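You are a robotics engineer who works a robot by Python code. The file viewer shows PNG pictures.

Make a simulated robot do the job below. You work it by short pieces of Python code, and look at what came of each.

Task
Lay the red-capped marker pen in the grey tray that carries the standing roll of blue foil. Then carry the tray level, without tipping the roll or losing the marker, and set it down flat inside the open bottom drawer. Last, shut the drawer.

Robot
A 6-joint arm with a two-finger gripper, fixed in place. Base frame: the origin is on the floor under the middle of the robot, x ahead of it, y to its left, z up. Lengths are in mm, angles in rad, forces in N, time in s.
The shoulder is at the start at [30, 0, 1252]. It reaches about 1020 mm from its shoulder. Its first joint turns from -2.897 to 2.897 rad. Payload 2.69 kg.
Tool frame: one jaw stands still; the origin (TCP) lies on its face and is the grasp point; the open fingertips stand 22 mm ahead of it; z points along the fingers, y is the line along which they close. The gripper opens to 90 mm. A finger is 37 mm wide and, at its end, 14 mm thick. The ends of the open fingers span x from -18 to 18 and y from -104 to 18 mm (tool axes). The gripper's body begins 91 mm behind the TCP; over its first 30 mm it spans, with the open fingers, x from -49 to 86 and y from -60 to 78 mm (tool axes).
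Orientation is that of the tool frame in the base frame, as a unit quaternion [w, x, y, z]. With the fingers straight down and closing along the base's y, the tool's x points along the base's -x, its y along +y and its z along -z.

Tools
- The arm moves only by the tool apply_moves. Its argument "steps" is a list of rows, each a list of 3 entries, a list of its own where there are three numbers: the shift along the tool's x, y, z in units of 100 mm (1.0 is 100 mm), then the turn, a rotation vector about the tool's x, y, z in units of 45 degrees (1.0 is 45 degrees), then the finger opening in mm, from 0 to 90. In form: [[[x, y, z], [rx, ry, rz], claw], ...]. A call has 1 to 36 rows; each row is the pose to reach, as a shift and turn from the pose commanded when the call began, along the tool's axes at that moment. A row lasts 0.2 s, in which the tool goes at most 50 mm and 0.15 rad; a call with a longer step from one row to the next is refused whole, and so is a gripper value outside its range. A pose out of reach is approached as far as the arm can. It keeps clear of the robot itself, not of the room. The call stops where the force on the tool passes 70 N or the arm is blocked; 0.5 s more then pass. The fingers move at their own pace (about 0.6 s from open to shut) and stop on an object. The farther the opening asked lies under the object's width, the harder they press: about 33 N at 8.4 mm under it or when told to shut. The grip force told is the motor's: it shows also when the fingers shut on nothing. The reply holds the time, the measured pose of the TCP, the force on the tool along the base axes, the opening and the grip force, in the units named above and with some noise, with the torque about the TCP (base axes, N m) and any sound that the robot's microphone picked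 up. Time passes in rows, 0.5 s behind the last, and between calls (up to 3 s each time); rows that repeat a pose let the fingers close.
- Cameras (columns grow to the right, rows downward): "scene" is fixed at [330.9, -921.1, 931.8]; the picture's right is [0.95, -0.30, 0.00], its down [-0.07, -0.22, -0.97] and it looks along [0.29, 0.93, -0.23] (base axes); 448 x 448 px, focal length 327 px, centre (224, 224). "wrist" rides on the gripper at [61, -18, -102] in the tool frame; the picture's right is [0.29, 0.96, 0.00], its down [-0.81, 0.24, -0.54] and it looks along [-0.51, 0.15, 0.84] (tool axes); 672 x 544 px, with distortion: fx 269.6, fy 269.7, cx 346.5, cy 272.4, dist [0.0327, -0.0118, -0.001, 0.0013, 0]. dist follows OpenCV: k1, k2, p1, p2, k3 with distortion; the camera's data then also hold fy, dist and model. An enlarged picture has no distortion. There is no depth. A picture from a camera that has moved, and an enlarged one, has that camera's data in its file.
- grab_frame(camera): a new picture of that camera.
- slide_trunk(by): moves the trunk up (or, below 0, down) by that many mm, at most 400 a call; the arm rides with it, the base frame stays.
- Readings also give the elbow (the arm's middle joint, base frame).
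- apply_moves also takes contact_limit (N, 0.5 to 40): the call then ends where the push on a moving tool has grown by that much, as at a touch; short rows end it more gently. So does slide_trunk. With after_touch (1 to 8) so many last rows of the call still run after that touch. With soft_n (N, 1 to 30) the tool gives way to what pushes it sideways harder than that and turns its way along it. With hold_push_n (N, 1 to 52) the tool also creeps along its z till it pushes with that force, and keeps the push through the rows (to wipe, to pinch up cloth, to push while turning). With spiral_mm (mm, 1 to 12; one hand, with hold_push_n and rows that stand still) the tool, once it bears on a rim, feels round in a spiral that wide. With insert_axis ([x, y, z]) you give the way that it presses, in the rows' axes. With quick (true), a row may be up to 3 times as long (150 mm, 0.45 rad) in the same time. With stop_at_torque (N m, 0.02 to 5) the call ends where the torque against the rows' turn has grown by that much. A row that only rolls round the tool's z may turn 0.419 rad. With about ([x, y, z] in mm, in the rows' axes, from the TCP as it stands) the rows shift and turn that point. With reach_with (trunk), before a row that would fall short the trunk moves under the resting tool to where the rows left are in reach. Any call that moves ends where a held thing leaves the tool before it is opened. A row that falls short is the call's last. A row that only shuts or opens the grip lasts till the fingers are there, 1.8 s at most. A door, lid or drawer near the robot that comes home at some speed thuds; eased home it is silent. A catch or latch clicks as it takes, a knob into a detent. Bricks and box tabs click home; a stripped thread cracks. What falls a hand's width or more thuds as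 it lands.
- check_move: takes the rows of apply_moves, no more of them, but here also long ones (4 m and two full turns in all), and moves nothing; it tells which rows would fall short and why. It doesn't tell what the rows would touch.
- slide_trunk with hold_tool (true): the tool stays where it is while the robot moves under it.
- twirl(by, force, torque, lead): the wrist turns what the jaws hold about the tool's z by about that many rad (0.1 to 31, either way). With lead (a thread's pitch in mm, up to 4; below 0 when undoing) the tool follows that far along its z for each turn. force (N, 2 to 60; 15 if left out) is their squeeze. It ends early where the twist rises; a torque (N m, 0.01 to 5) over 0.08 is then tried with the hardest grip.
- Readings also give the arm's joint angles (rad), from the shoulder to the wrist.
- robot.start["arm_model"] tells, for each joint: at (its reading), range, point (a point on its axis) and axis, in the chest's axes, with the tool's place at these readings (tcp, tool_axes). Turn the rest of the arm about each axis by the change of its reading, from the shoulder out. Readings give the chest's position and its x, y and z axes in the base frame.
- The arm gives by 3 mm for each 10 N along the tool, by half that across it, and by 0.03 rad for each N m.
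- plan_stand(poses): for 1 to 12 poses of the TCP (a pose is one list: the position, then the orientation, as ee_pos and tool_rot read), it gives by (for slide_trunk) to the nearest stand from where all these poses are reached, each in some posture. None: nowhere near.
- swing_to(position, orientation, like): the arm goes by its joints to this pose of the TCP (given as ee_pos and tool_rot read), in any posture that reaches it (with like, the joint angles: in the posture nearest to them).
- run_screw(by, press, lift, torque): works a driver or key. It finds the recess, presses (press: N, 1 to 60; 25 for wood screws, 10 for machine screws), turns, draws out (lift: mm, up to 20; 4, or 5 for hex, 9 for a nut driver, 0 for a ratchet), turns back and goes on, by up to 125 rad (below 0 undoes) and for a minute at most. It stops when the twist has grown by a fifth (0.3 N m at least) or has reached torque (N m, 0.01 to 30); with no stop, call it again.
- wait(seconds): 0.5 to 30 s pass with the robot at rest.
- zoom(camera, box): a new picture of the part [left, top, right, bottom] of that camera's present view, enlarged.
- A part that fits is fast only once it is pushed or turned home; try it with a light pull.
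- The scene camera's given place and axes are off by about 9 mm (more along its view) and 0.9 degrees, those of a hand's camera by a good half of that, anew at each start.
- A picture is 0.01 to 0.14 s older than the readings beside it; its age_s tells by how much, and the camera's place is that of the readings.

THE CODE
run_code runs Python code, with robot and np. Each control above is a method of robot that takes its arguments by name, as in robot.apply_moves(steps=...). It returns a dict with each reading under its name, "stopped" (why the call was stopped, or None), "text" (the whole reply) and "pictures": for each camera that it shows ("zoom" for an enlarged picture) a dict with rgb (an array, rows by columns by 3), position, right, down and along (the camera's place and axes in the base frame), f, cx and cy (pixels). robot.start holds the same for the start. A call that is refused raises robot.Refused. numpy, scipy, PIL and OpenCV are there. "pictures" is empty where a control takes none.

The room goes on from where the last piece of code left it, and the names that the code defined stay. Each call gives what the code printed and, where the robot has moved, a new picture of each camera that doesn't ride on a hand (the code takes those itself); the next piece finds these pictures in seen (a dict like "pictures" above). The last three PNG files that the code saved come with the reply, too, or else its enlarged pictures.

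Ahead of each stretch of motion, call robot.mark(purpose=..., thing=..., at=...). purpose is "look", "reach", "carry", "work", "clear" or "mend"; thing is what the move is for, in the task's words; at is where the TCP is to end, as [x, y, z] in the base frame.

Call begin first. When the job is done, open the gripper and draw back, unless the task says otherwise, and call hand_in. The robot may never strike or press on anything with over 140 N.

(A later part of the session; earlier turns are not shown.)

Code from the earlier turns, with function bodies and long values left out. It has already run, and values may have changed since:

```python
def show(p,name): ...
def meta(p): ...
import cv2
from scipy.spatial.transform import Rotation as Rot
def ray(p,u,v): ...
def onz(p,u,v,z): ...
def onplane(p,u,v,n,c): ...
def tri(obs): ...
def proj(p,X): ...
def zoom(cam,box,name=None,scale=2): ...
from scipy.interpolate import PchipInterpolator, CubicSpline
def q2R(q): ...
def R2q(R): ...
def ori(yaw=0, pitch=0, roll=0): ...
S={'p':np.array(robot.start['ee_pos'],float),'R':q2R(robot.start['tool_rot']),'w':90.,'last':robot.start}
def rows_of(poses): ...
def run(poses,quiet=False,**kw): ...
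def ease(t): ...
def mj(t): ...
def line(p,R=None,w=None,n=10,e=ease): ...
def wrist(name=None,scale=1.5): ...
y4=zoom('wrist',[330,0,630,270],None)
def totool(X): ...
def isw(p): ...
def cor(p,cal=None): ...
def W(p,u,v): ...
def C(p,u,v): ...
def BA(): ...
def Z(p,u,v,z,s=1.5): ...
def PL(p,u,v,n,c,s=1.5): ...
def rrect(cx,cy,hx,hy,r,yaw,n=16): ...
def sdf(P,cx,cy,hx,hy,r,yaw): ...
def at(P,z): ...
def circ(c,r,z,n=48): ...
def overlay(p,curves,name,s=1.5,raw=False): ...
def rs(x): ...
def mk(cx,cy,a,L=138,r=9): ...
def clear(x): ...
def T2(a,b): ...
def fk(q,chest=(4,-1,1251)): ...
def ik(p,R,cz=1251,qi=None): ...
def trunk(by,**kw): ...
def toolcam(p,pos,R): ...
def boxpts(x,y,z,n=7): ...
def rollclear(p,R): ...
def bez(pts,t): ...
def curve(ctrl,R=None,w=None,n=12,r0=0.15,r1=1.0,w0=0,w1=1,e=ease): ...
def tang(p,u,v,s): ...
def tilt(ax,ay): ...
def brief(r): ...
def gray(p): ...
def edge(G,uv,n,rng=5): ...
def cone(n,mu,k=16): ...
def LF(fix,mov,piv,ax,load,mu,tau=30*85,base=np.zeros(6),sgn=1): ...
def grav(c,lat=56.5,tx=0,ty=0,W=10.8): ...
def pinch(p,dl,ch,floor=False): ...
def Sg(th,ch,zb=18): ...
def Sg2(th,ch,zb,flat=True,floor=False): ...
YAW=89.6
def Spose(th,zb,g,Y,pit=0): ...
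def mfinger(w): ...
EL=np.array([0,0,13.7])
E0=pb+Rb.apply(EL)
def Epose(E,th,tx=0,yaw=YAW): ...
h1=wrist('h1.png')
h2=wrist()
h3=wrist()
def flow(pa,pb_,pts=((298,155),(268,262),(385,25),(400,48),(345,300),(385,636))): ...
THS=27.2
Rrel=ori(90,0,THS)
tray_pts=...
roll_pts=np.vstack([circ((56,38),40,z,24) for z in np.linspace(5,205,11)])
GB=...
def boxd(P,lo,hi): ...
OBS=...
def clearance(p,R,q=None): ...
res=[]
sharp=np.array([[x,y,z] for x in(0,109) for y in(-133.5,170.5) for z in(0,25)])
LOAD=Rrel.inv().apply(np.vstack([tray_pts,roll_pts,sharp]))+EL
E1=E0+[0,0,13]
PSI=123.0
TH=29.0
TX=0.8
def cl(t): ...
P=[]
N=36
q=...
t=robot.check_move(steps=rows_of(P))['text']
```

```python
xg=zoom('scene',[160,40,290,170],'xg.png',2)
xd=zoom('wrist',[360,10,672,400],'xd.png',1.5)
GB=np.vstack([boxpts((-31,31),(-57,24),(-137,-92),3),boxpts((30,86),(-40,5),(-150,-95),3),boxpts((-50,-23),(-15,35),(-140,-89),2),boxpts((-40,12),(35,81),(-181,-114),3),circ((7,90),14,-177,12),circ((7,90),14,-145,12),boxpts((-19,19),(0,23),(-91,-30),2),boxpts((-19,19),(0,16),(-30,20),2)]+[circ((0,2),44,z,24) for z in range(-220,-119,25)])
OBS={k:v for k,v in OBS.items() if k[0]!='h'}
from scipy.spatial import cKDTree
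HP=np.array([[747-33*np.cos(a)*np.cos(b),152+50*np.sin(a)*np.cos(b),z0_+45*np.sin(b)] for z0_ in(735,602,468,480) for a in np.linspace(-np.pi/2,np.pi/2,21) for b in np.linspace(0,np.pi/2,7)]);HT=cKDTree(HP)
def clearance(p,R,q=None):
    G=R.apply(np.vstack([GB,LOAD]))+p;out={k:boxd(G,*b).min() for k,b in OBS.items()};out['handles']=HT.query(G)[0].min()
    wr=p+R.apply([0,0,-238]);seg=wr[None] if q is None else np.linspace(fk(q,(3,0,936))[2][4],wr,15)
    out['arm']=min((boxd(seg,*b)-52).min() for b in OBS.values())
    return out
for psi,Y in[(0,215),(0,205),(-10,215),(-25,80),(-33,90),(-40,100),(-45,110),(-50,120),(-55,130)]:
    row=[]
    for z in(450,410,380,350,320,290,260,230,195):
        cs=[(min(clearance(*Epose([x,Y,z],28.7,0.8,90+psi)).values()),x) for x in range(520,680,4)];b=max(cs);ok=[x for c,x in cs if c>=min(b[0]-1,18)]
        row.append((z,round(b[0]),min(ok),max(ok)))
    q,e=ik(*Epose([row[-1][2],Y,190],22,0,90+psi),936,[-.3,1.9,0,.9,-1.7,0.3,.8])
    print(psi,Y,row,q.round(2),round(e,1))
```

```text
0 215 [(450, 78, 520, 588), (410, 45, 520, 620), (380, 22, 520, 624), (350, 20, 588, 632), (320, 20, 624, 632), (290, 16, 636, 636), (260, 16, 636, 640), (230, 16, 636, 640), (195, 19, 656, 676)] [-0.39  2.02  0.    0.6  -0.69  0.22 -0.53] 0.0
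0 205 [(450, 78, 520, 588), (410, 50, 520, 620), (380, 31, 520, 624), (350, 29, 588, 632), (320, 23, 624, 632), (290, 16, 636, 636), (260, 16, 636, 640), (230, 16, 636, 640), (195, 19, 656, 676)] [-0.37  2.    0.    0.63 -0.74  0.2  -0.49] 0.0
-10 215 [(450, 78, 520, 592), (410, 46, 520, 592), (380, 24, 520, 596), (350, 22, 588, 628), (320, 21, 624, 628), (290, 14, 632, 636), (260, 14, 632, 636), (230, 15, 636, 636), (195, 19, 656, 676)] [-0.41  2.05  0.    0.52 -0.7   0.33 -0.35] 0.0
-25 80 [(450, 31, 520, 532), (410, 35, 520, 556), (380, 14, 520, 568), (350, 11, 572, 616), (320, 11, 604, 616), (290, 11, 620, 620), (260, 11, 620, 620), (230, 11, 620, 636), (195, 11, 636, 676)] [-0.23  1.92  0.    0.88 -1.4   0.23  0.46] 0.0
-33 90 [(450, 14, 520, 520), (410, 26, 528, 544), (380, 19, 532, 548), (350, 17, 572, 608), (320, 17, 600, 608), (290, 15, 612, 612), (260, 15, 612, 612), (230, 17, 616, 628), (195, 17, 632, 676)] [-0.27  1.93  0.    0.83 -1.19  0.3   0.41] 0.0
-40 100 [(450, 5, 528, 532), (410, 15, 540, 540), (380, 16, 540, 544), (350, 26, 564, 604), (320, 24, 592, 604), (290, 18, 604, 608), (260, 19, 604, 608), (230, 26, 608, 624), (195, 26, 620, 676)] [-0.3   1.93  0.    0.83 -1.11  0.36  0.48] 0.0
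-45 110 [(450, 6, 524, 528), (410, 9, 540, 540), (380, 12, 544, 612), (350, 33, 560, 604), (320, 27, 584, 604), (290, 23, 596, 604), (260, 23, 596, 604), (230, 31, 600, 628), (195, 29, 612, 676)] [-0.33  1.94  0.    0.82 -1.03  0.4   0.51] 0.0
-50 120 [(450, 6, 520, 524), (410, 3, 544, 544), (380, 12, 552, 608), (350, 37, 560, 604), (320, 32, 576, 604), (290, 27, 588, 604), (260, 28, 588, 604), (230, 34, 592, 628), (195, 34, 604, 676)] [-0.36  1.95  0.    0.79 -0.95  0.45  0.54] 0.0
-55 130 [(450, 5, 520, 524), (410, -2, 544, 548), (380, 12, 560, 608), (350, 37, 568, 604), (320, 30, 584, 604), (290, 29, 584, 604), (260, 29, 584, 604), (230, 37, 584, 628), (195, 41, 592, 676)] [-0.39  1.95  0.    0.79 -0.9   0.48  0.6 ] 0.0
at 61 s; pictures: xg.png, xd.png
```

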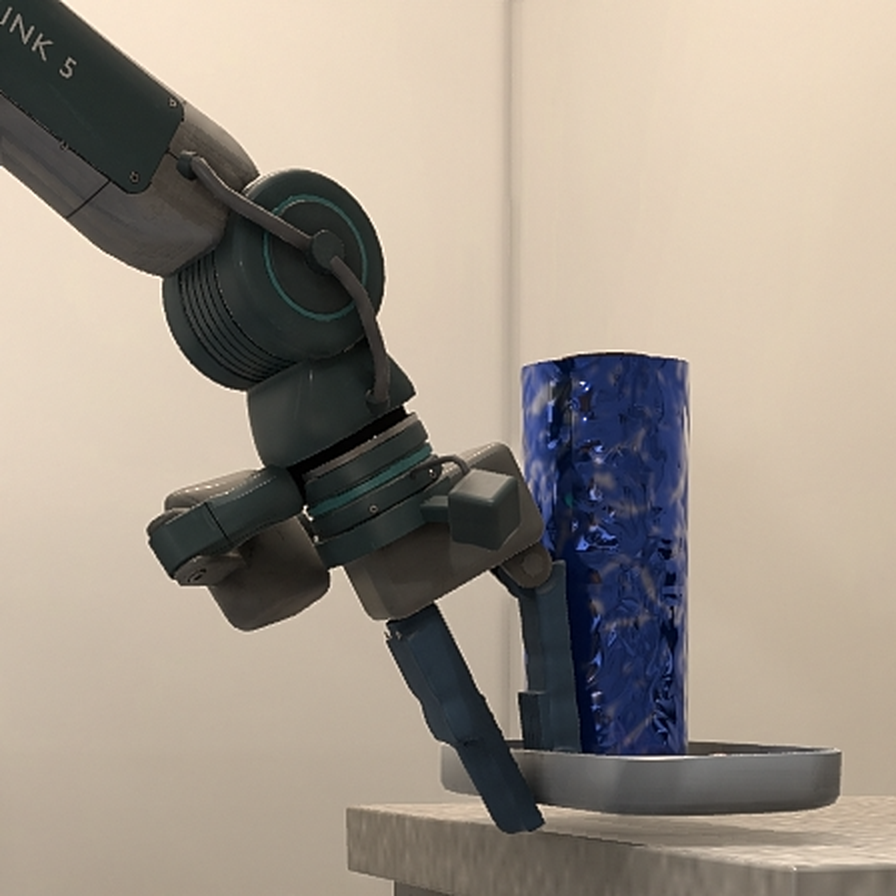

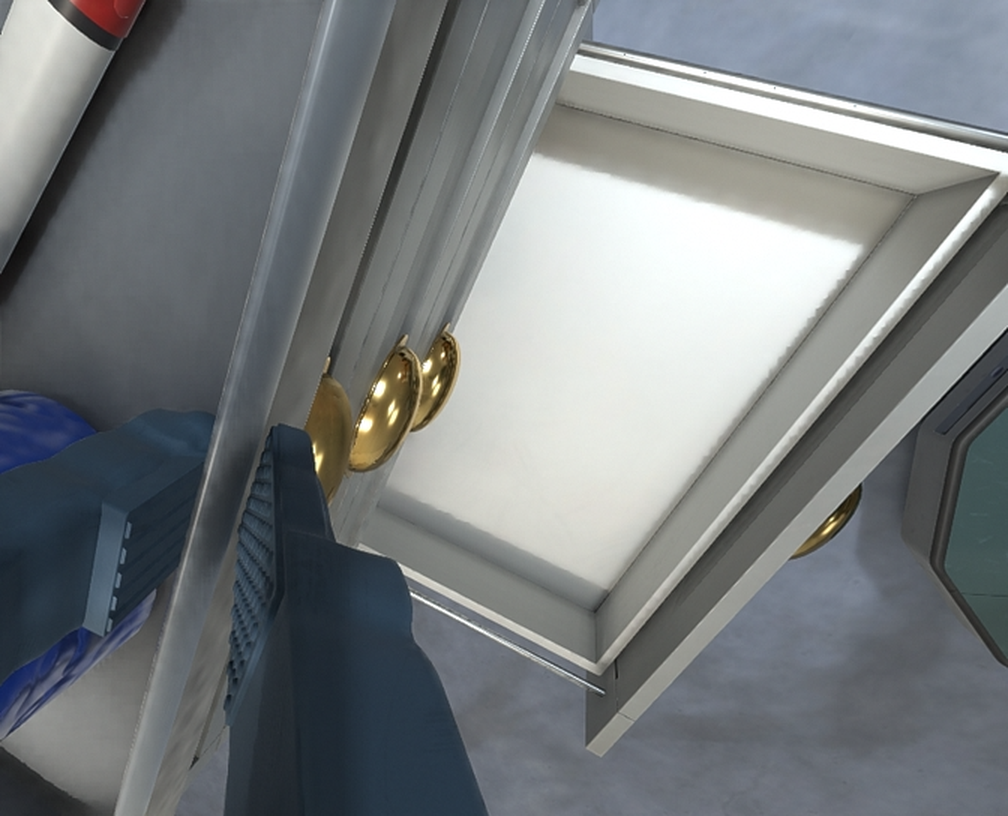

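```python
TH=28.8;TX=0.8
P=[];N=36
for i in range(1,N+1):
    a=ease(cl(i/17));b=ease(cl((i-15)/(N-15)));up=8*ease(cl(i/7))
    E=np.array([E1[0]+(535-E1[0])*a,E1[1]+(140-E1[1])*a,E1[2]+up+(680-E1[2]-8)*b])
    p,R=Epose(E,28.5+(TH-28.5)*ease(cl(i/6)),TX,YAW+(74-YAW)*ease(cl((i-3)/33)));P.append((p,R,0))
def pathposes(K,N,e=ease):
    K=np.array(K,float);s=np.r_[0,np.cumsum(np.linalg.norm(np.diff(K,axis=0)*[1.5,1.5,1,3],axis=1))];f=PchipInterpolator(s/s[-1],K)
    return [(*Epose(k[:3],TH,TX,k[3]),0) for k in f([e(i/N) for i in range(1,N+1)])]
P2=pathposes([[535,140,680,74],[535,138,560,72],[535,135,455,67]],22)
P3=pathposes([[535,135,455,67],[543,131,405,61],[570,125,355,51],[591,121,305,43],[597,120,260,41],[606,120,220,41]],34)
q=np.array(S['last']['joint angles']);mn=99
for k,(p,R,w) in enumerate(P+P2+P3):
    q,e=ik(p,R,936,q);c=clearance(p,R,q);mn=min(mn,min(c.values())) if k>3 else mn
    if k%3==2:print(k,p.round(0),q.round(2),round(e,1),min(c,key=c.get),round(min(c.values())))
t=robot.check_move(steps=rows_of((P+P2+P3)[2::3]+P3[-1:]))['text'];print(t,mn)
if t.startswith('every') and mn>14:
    robot.mark(purpose='carry',thing='grey tray',at=[605,124,205])
    r=run(P)
    h4=wrist('h4.png');fl=flow(h2,h4);print(np.round(fl,2).tolist())
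```

```text
2 [690. 105. 898.] [-0.19  0.48  0.    1.68 -0.16  0.5  -1.25] 0.0 counter 15
5 [654. 113. 902.] [-0.21  0.4   0.    1.79 -0.21  0.47 -1.17] 0.0 counter 20
8 [609. 123. 903.] [-0.26  0.31  0.    1.93 -0.3   0.43 -1.03] 0.0 counter 22
11 [565. 132. 903.] [-0.31  0.23  0.    2.05 -0.4   0.42 -0.87] 0.0 counter 40
14 [535. 139. 903.] [-0.36  0.18  0.    2.12 -0.49  0.43 -0.72] 0.0 counter 61
17 [528. 141. 891.] [-0.38  0.19  0.    2.15 -0.57  0.42 -0.59] 0.0 counter 58
20 [528. 141. 861.] [-0.39  0.24  0.    2.17 -0.71  0.37 -0.4 ] 0.0 counter 50
23 [528. 141. 820.] [-0.39  0.32  0.    2.2  -0.95  0.32 -0.1 ] 0.0 counter 45
26 [529. 141. 775.] [-0.4   0.42  0.    2.21 -1.28  0.29  0.27] 0.0 counter 56
29 [529. 142. 734.] [-0.41  0.52  0.    2.21 -1.59  0.29  0.62] 0.0 handles 60
32 [529. 142. 704.] [-0.41  0.59  0.    2.21 -1.79  0.31  0.85] 0.0 handles 60
35 [529. 142. 692.] [-0.41  0.62  0.    2.2  -1.85  0.31  0.93] 0.0 fronts 60
38 [529. 142. 680.] [-0.41  0.65  0.    2.2  -1.92  0.32  1.01] 0.0 fronts 60
41 [529. 141. 651.] [-0.41  0.73  0.    2.19 -2.08  0.35  1.17] 0.0 fronts 60
44 [529. 141. 609.] [-0.42  0.83  0.    2.16 -2.22  0.39  1.34] 0.0 handles 55
47 [529. 140. 564.] [-0.42  0.95  0.    2.11 -2.31  0.44  1.47] 0.0 fronts 55
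50 [529. 139. 520.] [-0.42  1.06  0.    2.05 -2.35  0.47  1.55] 0.0 fronts 51
53 [529. 138. 486.] [-0.43  1.14  0.    1.99 -2.35  0.49  1.59] 0.0 handles 46
56 [529. 137. 468.] [-0.43  1.19  0.    1.95 -2.34  0.5   1.61] 0.0 handles 44
59 [529. 137. 464.] [-0.43  1.2   0.    1.95 -2.34  0.5   1.61] 0.0 handles 43
62 [530. 136. 451.] [-0.43  1.23  0.    1.91 -2.31  0.5   1.61] 0.0 handles 39
65 [534. 135. 430.] [-0.43  1.29  0.    1.86 -2.26  0.5   1.6 ] 0.0 fronts 32
68 [541. 133. 407.] [-0.43  1.35  0.    1.78 -2.17  0.49  1.57] 0.0 fronts 20
71 [555. 131. 383.] [-0.43  1.41  0.    1.66 -2.01  0.47  1.48] 0.0 fronts 20
74 [570. 128. 357.] [-0.42  1.49  0.    1.54 -1.81  0.46  1.35] 0.0 panel 19
77 [583. 126. 329.] [-0.41  1.57  0.    1.39 -1.61  0.46  1.21] 0.0 panel 23
80 [589. 125. 298.] [-0.41  1.66  0.    1.26 -1.49  0.47  1.12] 0.0 panel 23
83 [593. 125. 269.] [-0.41  1.74  0.    1.14 -1.41  0.48  1.04] 0.0 handles 26
86 [598. 125. 247.] [-0.41  1.81  0.    1.04 -1.35  0.48  0.97] 0.0 boxfront 29
89 [601. 125. 235.] [-0.4   1.85  0.    0.97 -1.3   0.49  0.91] 0.0 boxfront 31
every row is in reach 14.077149629054848
t: 69.0
ee_pos: [528.0, 141.6, 690.1]
tool_rot: [0.154, -0.582, 0.775, -0.194]
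contact_force: [0.3, -0.7, -10.2]
ft_torque: [-0.16, 0.66, -0.02]
width: 7.3
gripper_force: 33.3
joint angles: [-0.415, 0.613, 0.0, 2.211, -1.854, 0.314, 0.932]
elbow: [273.8, 107.2, 1247.5]
joints allow a turn about the tool's z of: [2.094, -3.84]
trunk travel left (down, up): [-5.0, 535.0]
chest position: [1.9, 2.4, 935.6]
chest axes: [[1.0, 0.0, -0.0036], [0.0, 1.0, -0.0012], [0.0036, 0.0012, 1.0]] 
stopped: None cmd [528.6 141.7 692. ] rot err deg [-0.02  0.15  0.  ]
[[-0.31, -0.17], [0.13, -0.1], [-1.76, -1.76], [-0.87, -0.61], [0.54, 0.04], [0.77, -0.02]]
at 69 s; pictures: scene, h4.png
```

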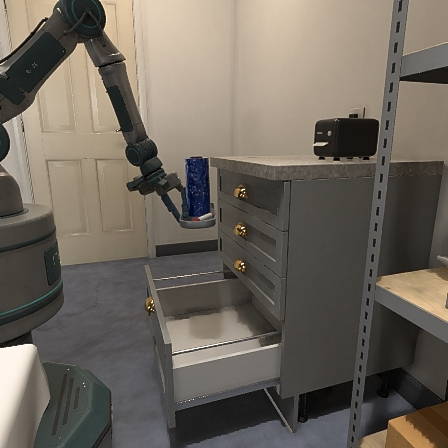

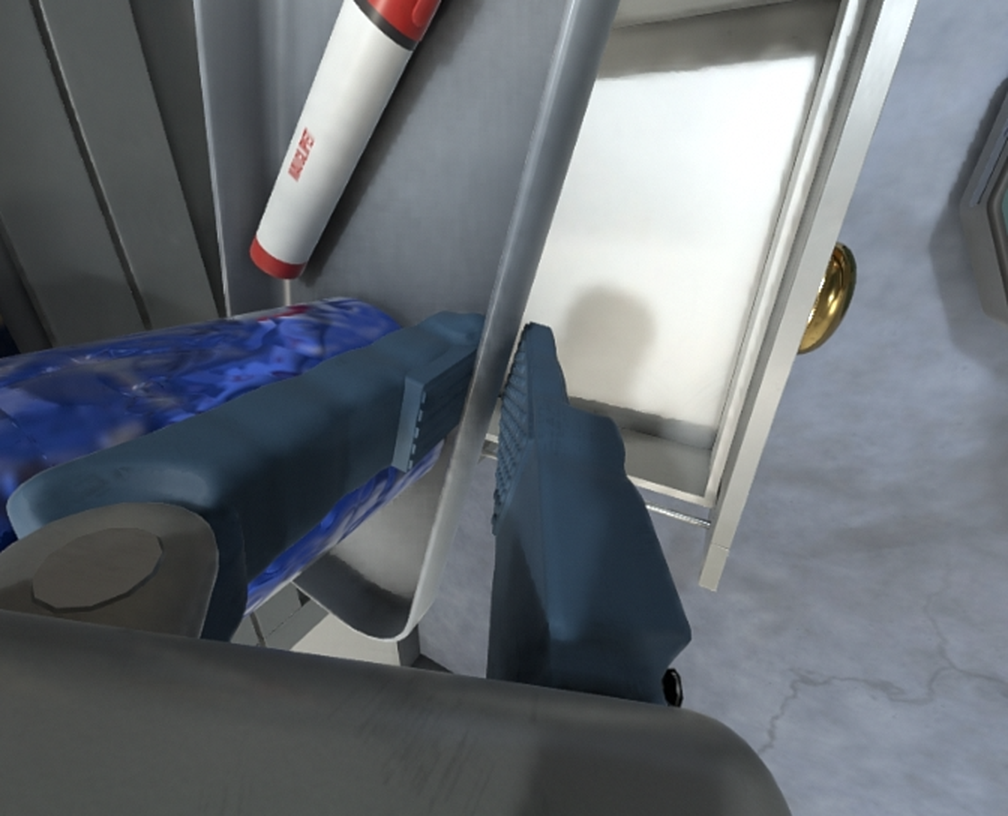

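```python
def rect(x0,x1,y0,y1,z): return np.vstack([np.linspace(a,b,12) for a,b in[((x0,y0,z),(x1,y0,z)),((x1,y0,z),(x1,y1,z)),((x1,y1,z),(x0,y1,z)),((x0,y1,z),(x0,y0,z))]])
cur=[rect(419,437,-148,453,415.5),rect(453,700,-103,408,182),rect(453,700,-103,408,316)]+[np.linspace((747,-100,z),(747,453,z),20) for z in(422,556,690)]
overlay(h4,cur,'o1.png')
xs=zoom('scene',[100,120,320,340],None);overlay(xs,cur,'o2.png',2)
print('panel',Z(h4,699,586,415.5),Z(h4,716,590,415.5),Z(h4,885,2,415.5),Z(h4,917,2,415.5))
print('gaps',[PL(h4,u,v,[0,0,1],z).round(0) for u,v,z in[(42,2,556),(150,328,556),(130,2,422),(220,315,422)]])
```

```text
panel [436.56879526 452.00465488 415.5       ] [420.31674841 448.51170622 415.5       ] [438.55631121 -26.76596988 415.5       ] [423.06302386 -25.03370165 415.5       ]
gaps [array([1113.,  -70.,  556.]), array([1124.,  241.,  556.]), array([1229., -125.,  422.]), array([1225.,  263.,  422.])]
at 69 s; pictures: o1.png, o2.png
```

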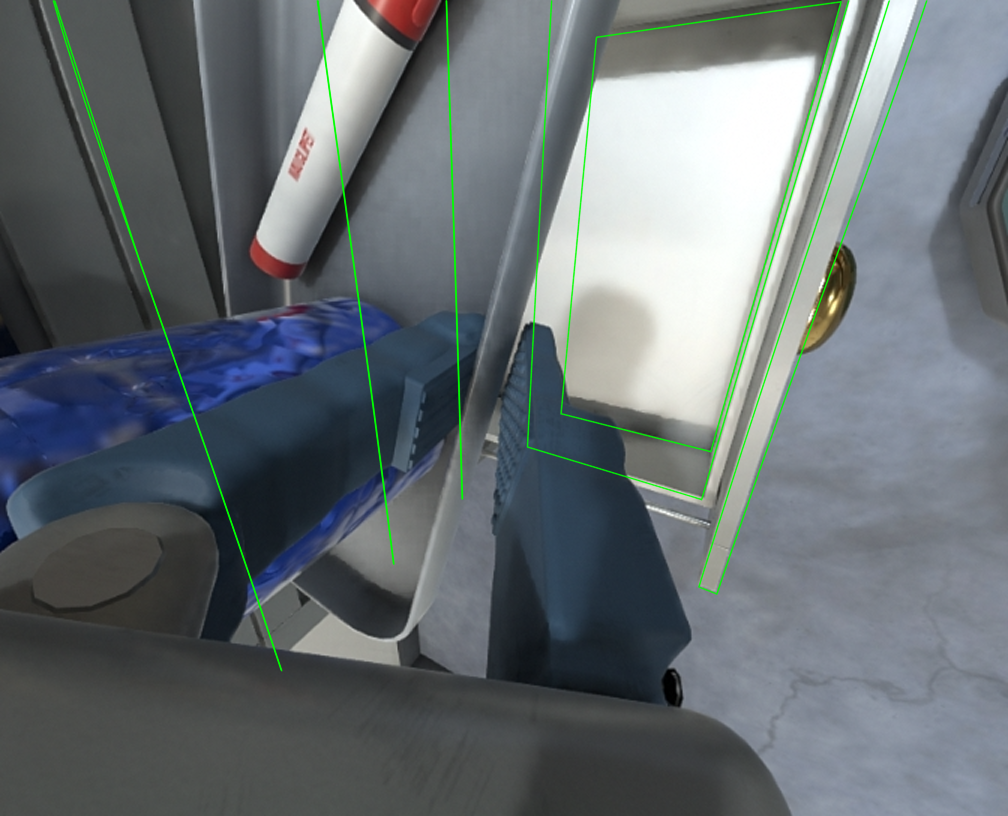

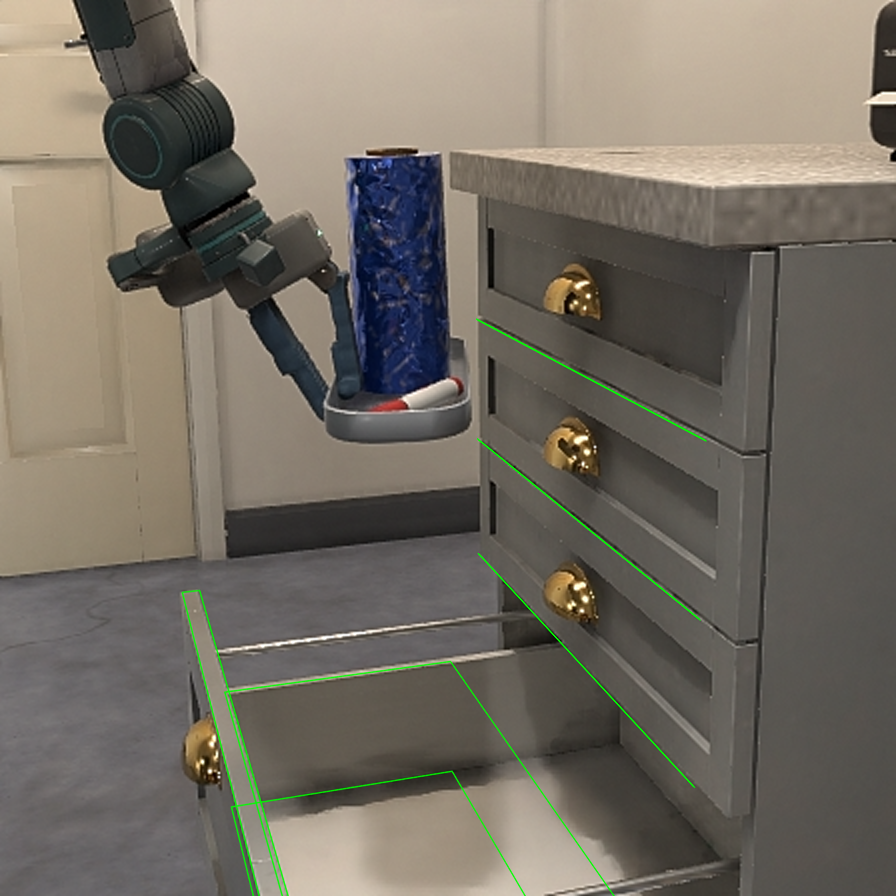

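```python
OBS['panel']=((418,-148,148),(439,453,416));OBS['fronts']=((748,-148,420),(1300,453,831))
PA=pathposes([[535,140,680,74],[537,138,560,72],[541,135,455,68],[548,132,400,63],[572,127,355,54],[583,124,335,49]],33)
PB=pathposes([[583,124,335,49],[593,121,305,43],[597,120,260,41],[604,120,220,41]],14)
q=np.array(S['last']['joint angles']);mn=99
for k,(p,R,w) in enumerate(PA+PB):
    q,e=ik(p,R,936,q);c=clearance(p,R,q);mn=min(mn,min(c.values()))
    if k>16 and k%2==0:print(k,p.round(0),q.round(2),round(e,1),sorted((round(v),k_) for k_,v in c.items())[:2])
t=robot.check_move(steps=rows_of(PA))['text'];print(t,mn)
if t.startswith('every') and mn>15:
    r=run(PA)
    h5=wrist('h5.png');xs=zoom('scene',[110,170,310,370],'xs.png',2)
```

```text
18 [535. 137. 461.] [-0.42  1.21  0.    1.93 -2.35  0.5   1.59] 0.0 [(40, 'handles'), (41, 'fronts')]
20 [539. 136. 429.] [-0.42  1.29  0.    1.85 -2.3   0.5   1.6 ] 0.0 [(32, 'fronts'), (37, 'handles')]
22 [545. 134. 403.] [-0.43  1.36  0.    1.77 -2.22  0.49  1.57] 0.0 [(21, 'fronts'), (48, 'panel')]
24 [556. 133. 384.] [-0.42  1.41  0.    1.68 -2.1   0.47  1.5 ] 0.0 [(18, 'fronts'), (29, 'panel')]
26 [566. 131. 369.] [-0.42  1.45  0.    1.6  -1.97  0.46  1.43] 0.0 [(21, 'panel'), (33, 'fronts')]
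28 [572. 130. 357.] [-0.42  1.49  0.    1.54 -1.87  0.45  1.36] 0.0 [(18, 'panel'), (37, 'handles')]
30 [576. 129. 350.] [-0.42  1.51  0.    1.5  -1.8   0.45  1.32] 0.0 [(13, 'panel'), (34, 'handles')]
32 [578. 128. 347.] [-0.41  1.52  0.    1.48 -1.77  0.45  1.3 ] 0.0 [(12, 'panel'), (33, 'handles')]
34 [580. 128. 342.] [-0.41  1.53  0.    1.45 -1.72  0.45  1.27] 0.0 [(14, 'panel'), (31, 'handles')]
36 [586. 126. 328.] [-0.41  1.57  0.    1.38 -1.6   0.46  1.2 ] 0.0 [(22, 'panel'), (28, 'handles')]
38 [590. 125. 307.] [-0.41  1.63  0.    1.29 -1.51  0.47  1.13] 0.0 [(21, 'panel'), (27, 'handles')]
40 [592. 125. 280.] [-0.41  1.71  0.    1.19 -1.44  0.48  1.07] 0.0 [(25, 'panel'), (27, 'handles')]
42 [595. 125. 256.] [-0.41  1.78  0.    1.08 -1.38  0.48  1.01] 0.0 [(29, 'handles'), (29, 'panel')]
44 [598. 125. 239.] [-0.41  1.84  0.    1.   -1.32  0.49  0.94] 0.0 [(28, 'boxfront'), (32, 'panel')]
46 [600. 125. 232.] [-0.4   1.86  0.    0.96 -1.3   0.49  0.91] 0.0 [(28, 'boxfront'), (33, 'panel')]
every row is in reach 12.386436156848584
at 69 s; pictures: scene
```

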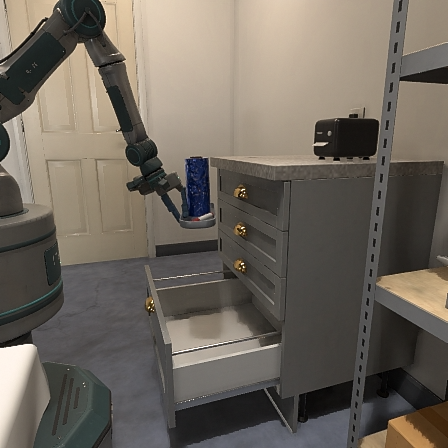

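```python
PA=pathposes([[535,140,680,74],[537,138,560,72],[541,135,455,69],[548,132,400,65],[577,127,355,56],[592,124,335,51]],33)
PB=pathposes([[592,124,335,51],[597,121,305,44],[598,120,260,41],[604,120,220,41]],14)
q=np.array(S['last']['joint angles']);mn=99
for k,(p,R,w) in enumerate(PA+PB):
    q,e=ik(p,R,936,q);c=clearance(p,R,q);mn=min(mn,min(c.values()))
    if k>20 and k%2==0:print(k,p.round(0),sorted((round(v),k_) for k_,v in c.items())[:2])
t=robot.check_move(steps=rows_of(PA))['text'];print(t,mn)
if t.startswith('every') and mn>15:
    r=run(PA)
    h5=wrist('h5.png');xs=zoom('scene',[110,170,310,370],'xs.png',2)
```

```text
22 [547. 134. 399.] [(22, 'fronts'), (44, 'panel')]
24 [560. 132. 381.] [(21, 'fronts'), (27, 'panel')]
26 [572. 131. 367.] [(24, 'panel'), (35, 'fronts')]
28 [580. 129. 356.] [(18, 'panel'), (29, 'handles')]
30 [585. 128. 349.] [(16, 'panel'), (25, 'handles')]
32 [587. 128. 347.] [(17, 'panel'), (23, 'handles')]
34 [588. 127. 342.] [(19, 'panel'), (23, 'handles')]
36 [591. 126. 328.] [(22, 'handles'), (24, 'panel')]
38 [593. 125. 307.] [(23, 'panel'), (24, 'handles')]
40 [593. 125. 280.] [(26, 'handles'), (27, 'panel')]
42 [595. 125. 256.] [(29, 'handles'), (29, 'panel')]
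44 [598. 125. 239.] [(28, 'boxfront'), (32, 'panel')]
46 [600. 125. 232.] [(28, 'boxfront'), (33, 'panel')]
every row is in reach 16.007941530302855
t: 76.9
ee_pos: [587.5, 130.5, 346.9]
tool_rot: [0.115, -0.417, 0.874, -0.222]
contact_force: [0.7, -0.6, -8.9]
ft_torque: [0.13, 0.66, 0.02]
width: 7.3
gripper_force: 33.2
joint angles: [-0.405, 1.51, 0.0, 1.478, -1.819, 0.449, 1.302]
elbow: [403.7, 159.4, 918.9]
joints allow a turn about the tool's z of: [1.745, -4.189]
trunk travel left (down, up): [-5.0, 535.0]
chest position: [5.1, 1.8, 935.8]
chest axes: [[1.0, 0.0, -0.0045], [0.0, 1.0, -0.0014], [0.0045, 0.0014, 1.0]] 
stopped: None cmd [586.8 128.  347. ] rot err deg [-0.   -0.18  0.25]
at 77 s; pictures: scene, h5.png, xs.png
```

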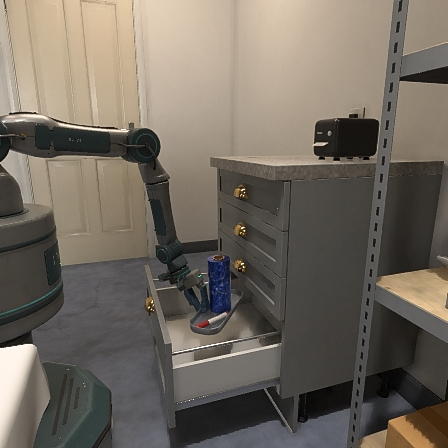

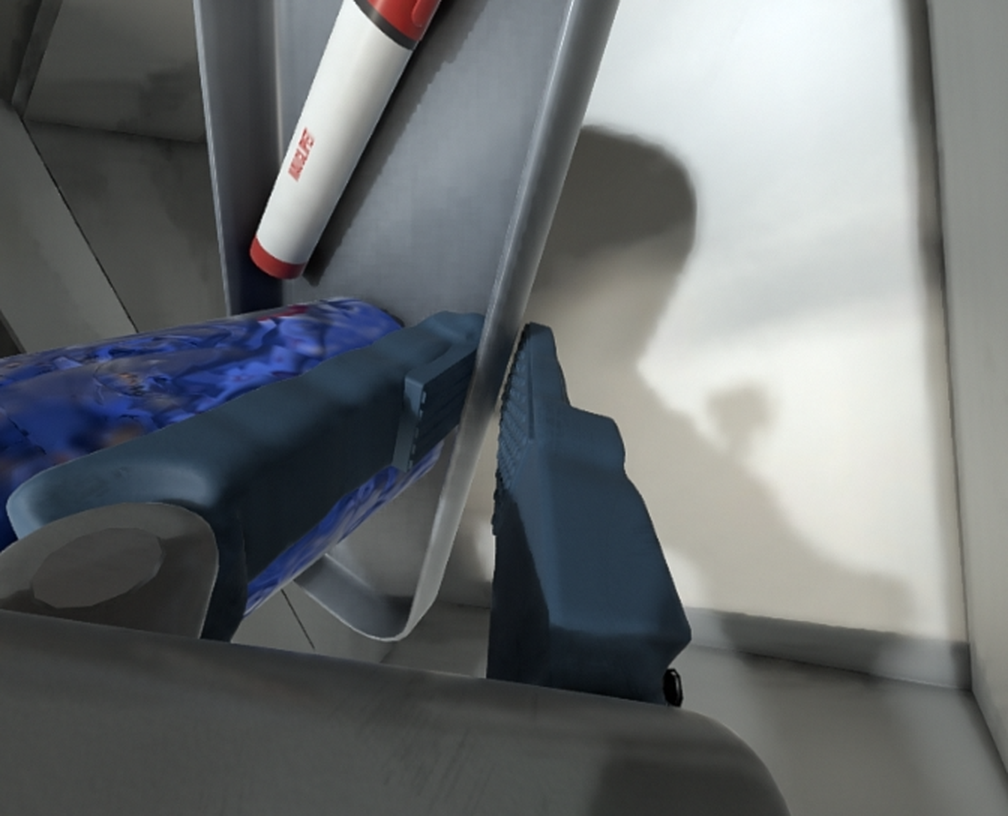

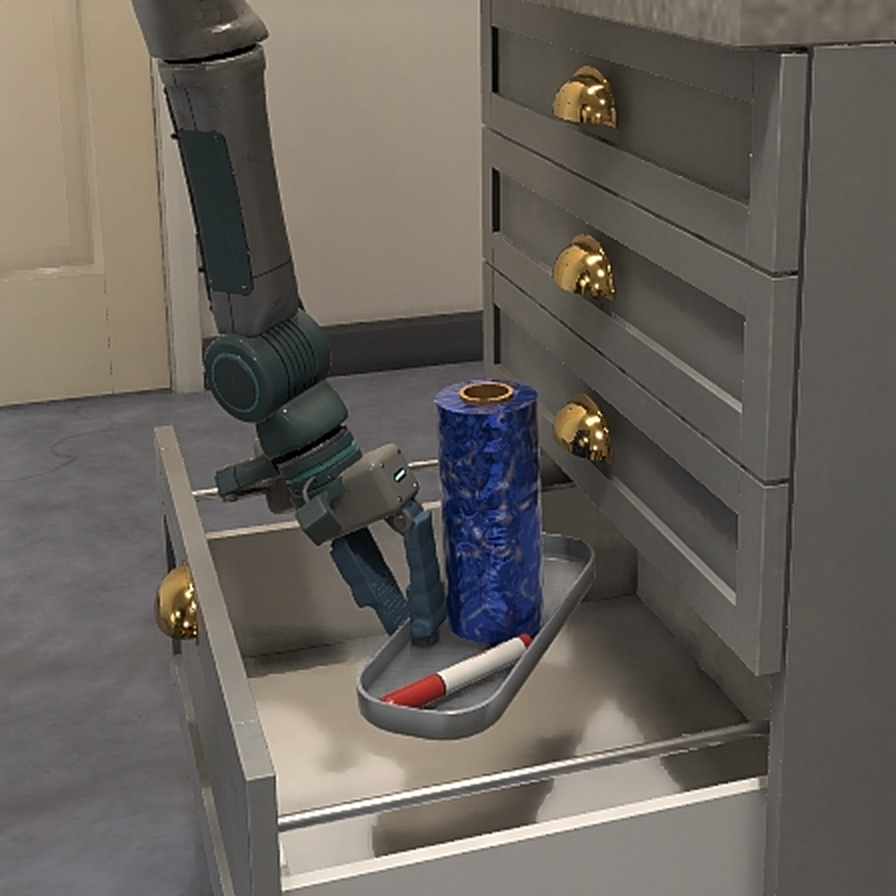

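```python
print('floor corner',tri([(cor(h5),972/1.5,691/1.5),(cor(h4),712/1.5,450/1.5),(cor(xd),595/1.5,611/1.5),(cor(y4),671/1.5,438/1.5)]))
print(PL(h5,972,691,[1,0,0],453),PL(h5,972,691,[0,1,0],408))
PB=pathposes([[592,124,335,51],[597,121,305,44],[598,120,260,41],[607,120,212,41]],15)
r=run(PB)
h6=wrist('h6.png');xs=zoom('scene',[130,230,290,390],'xs.png',2)
```

```text
floor corner (array([450.9, 402.2, 188. ]), [1.0, 0.5, 1.6, 2.4])
[453.         390.20891026 197.27469113] [449.05437711 408.         181.62204585]
t: 80.2
ee_pos: [603.3, 126.3, 223.8]
tool_rot: [0.095, -0.34, 0.907, -0.23]
contact_force: [0.4, -0.1, -10.0]
ft_torque: [0.18, 0.64, -0.03]
width: 7.3
gripper_force: 32.9
joint angles: [-0.403, 1.88, 0.0, 0.923, -1.292, 0.494, 0.897]
elbow: [375.7, 147.6, 775.3]
joints allow a turn about the tool's z of: [2.094, -3.84]
trunk travel left (down, up): [-5.0, 535.0]
chest position: [5.1, 1.7, 935.8]
chest axes: [[1.0, 0.0, -0.0045], [0.0, 1.0, -0.0014], [0.0045, 0.0014, 1.0]] 
stopped: None cmd [602.5 124.9 224. ] rot err deg [ 0.07 -0.09  0.33]
at 80 s; pictures: scene, h6.png, xs.png
```

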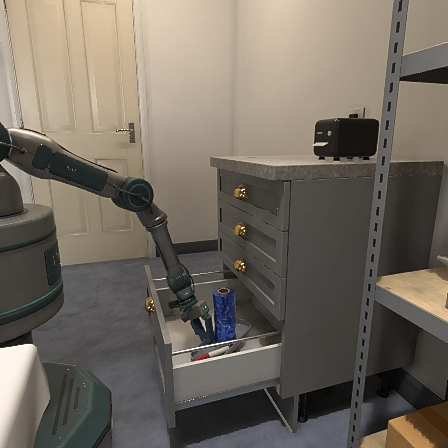

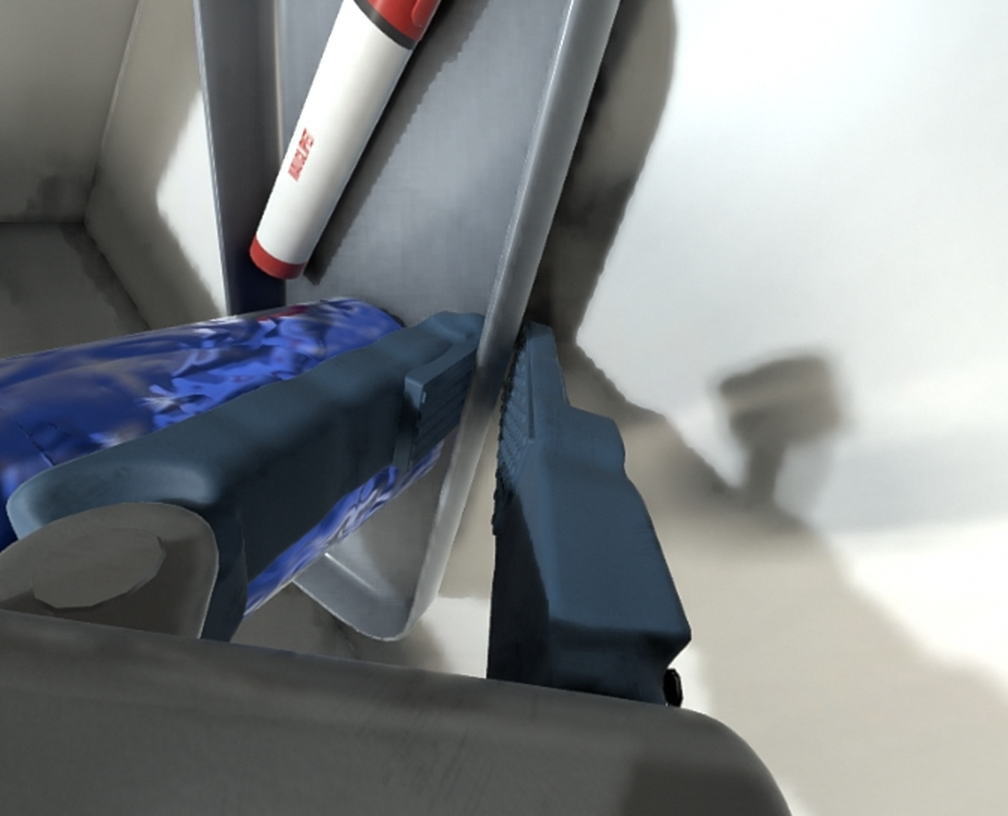

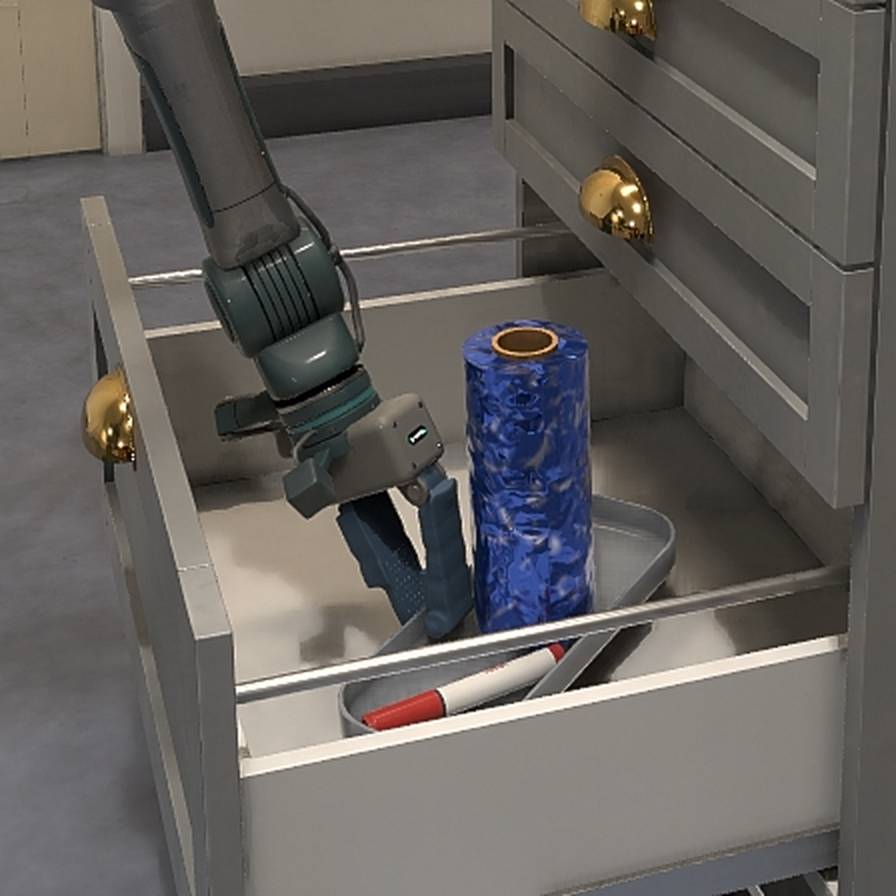

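```python
P=[(*Epose([607,120,212-d],TH+(27.2-TH)*cl(d/8),TX+(0.1-TX)*cl(d/8),41),0) for d in [2,5,7.5]+list(np.arange(9,24,1.3))]
r=run(P,contact_limit=3)
Rn=q2R(r['tool_rot']);En=np.array(r['ee_pos'])+Rn.apply(EL);print('E',En)
h7=wrist('h7.png');xs=zoom('scene',[180,280,270,370],'xs.png',2)
```

```text
t: 82.7
ee_pos: [603.9, 125.1, 210.7]
tool_rot: [0.085, -0.338, 0.911, -0.221]
contact_force: [0.1, -0.2, -9.6]
ft_torque: [0.23, 0.64, 0.03]
width: 7.3
gripper_force: 33.0
joint angles: [-0.394, 1.92, 0.0, 0.852, -1.18, 0.492, 0.778]
elbow: [366.5, 141.8, 762.3]
joints allow a turn about the tool's z of: [2.269, -3.665]
trunk travel left (down, up): [-5.0, 535.0]
chest position: [5.0, 1.7, 935.8]
chest axes: [[1.0, 0.0, -0.0044], [0.0, 1.0, -0.0013], [0.0044, 0.0013, 1.0]]
stopped in row 10: the force on the tool changed by as much as was asked; the commanded pose now lies on the row's line, as far along as the tool got 
stopped: stopped in row 10: the force on the tool changed by as much as was asked; the commanded pose now lies on the row's line, as far along as the tool got cmd [603.9 125.1 210.7] rot err deg [0. 0. 0.]
E [608.06748151 120.37182481 198.53585362]
at 83 s; pictures: scene, h7.png, xs.png
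```

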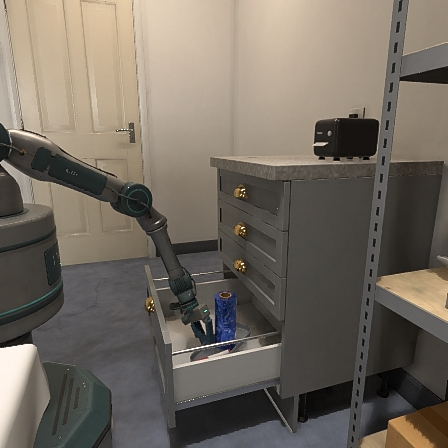

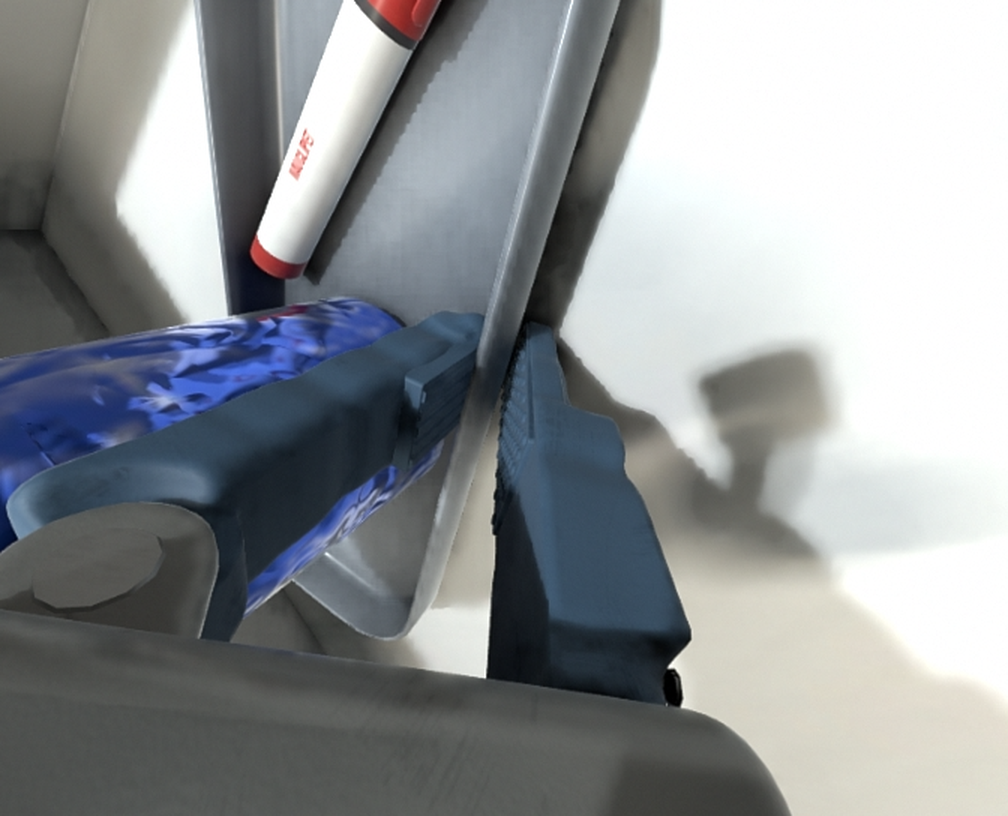

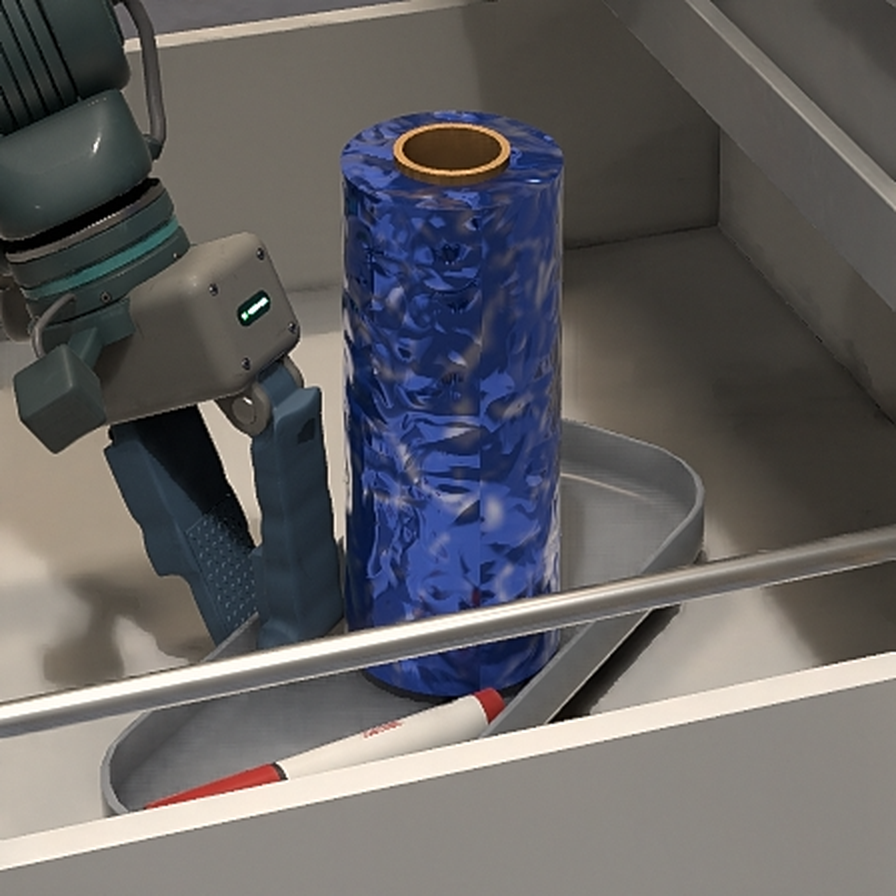

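```python
pC,RC=Epose([607,120,198.7],27.2,0.1,41);S['p']=pC;S['R']=RC
TIP=np.array([0,12,21.]);tipW=pC+RC.apply(TIP)
def Tpose(th,d=(0,0,0)):
    R=Epose([0,0,0],th,0.1,41)[1];return tipW+Rot.from_euler('z',41-90,degrees=True).apply(d)-R.apply(TIP),R
P=[(*Tpose(27.2-6.2*ease(i/6)),0) for i in range(1,7)]
print(robot.check_move(steps=rows_of(P))['text'])
r=run(P)
xs=zoom('scene',[180,280,270,370],'xs.png',2)
```

```text
every row is in reach
t: 84.5
ee_pos: [604.1, 122.7, 210.7]
tool_rot: [0.066, -0.344, 0.921, -0.172]
contact_force: [-0.6, 0.0, -9.2]
ft_torque: [0.29, 0.55, 0.01]
width: 7.3
gripper_force: 32.6
joint angles: [-0.349, 1.901, 0.0, 0.855, -0.99, 0.417, 0.56]
elbow: [377.6, 128.0, 766.0]
joints allow a turn about the tool's z of: [2.443, -3.491]
trunk travel left (down, up): [-5.0, 535.0]
chest position: [5.0, 1.5, 935.8]
chest axes: [[1.0, 0.0, -0.0044], [0.0, 1.0, -0.0012], [0.0044, 0.0012, 1.0]] 
stopped: None cmd [604.6 122.7 210.6] rot err deg [-0.11 -0.21 -0.  ]
at 85 s; pictures: scene, xs.png
```

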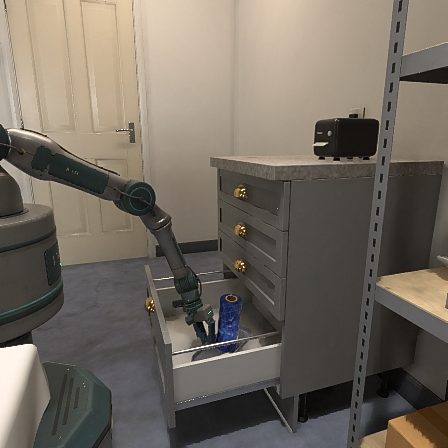

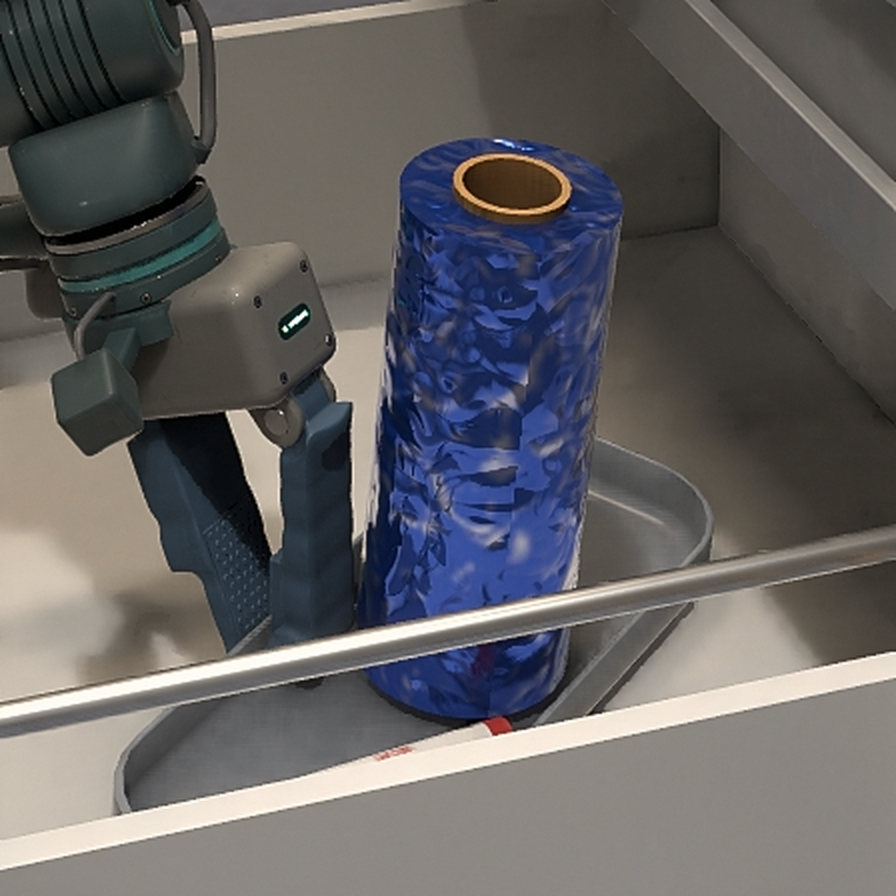

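```python
robot.mark(purpose='clear',thing='grey tray',at=[585,112,300])
r=run([(*Tpose(21,(0,0,-0.6)),9.5)]*2,quiet=True);brief(r)
r=run([(*Tpose(22.5,(-0.5,0,-0.6)),13),(*Tpose(24,(-2,-0.5,0)),16.5),(*Tpose(25,(-4.5,-1,0.5)),20),(*Tpose(25,(-6.5,-2,1)),20)])
h8=wrist('h8.png');xs=zoom('scene',[180,280,270,370],'xs.png',2)
```

```text
85.7 [608.0, 125.0, 214.4] F [-0.5, -0.9, 10.9] T [-0.14, -0.04, 0.01] w 10.5 1.3 tilt [ -8.95 -20.14 -48.31] None
t: 86.7
ee_pos: [600.2, 128.6, 212.8]
tool_rot: [0.076, -0.343, 0.914, -0.205]
contact_force: [2.1, -0.9, 3.9]
ft_torque: [-0.08, -0.03, 0.04]
width: 20.8
gripper_force: 2.5
joint angles: [-0.387, 1.908, 0.0, 0.86, -1.11, 0.466, 0.703]
elbow: [369.5, 140.4, 764.6]
joints allow a turn about the tool's z of: [2.269, -3.665]
trunk travel left (down, up): [-5.0, 535.0]
chest position: [3.5, 1.4, 936.8]
chest axes: [[1.0, -0.0002, -0.0033], [0.0001, 1.0, -0.0011], [0.0033, 0.0011, 1.0]] 
stopped: None cmd [597.7 127.6 211.8] rot err deg [-0.32 -0.01  0.12]
at 87 s; pictures: scene, h8.png, xs.png
```

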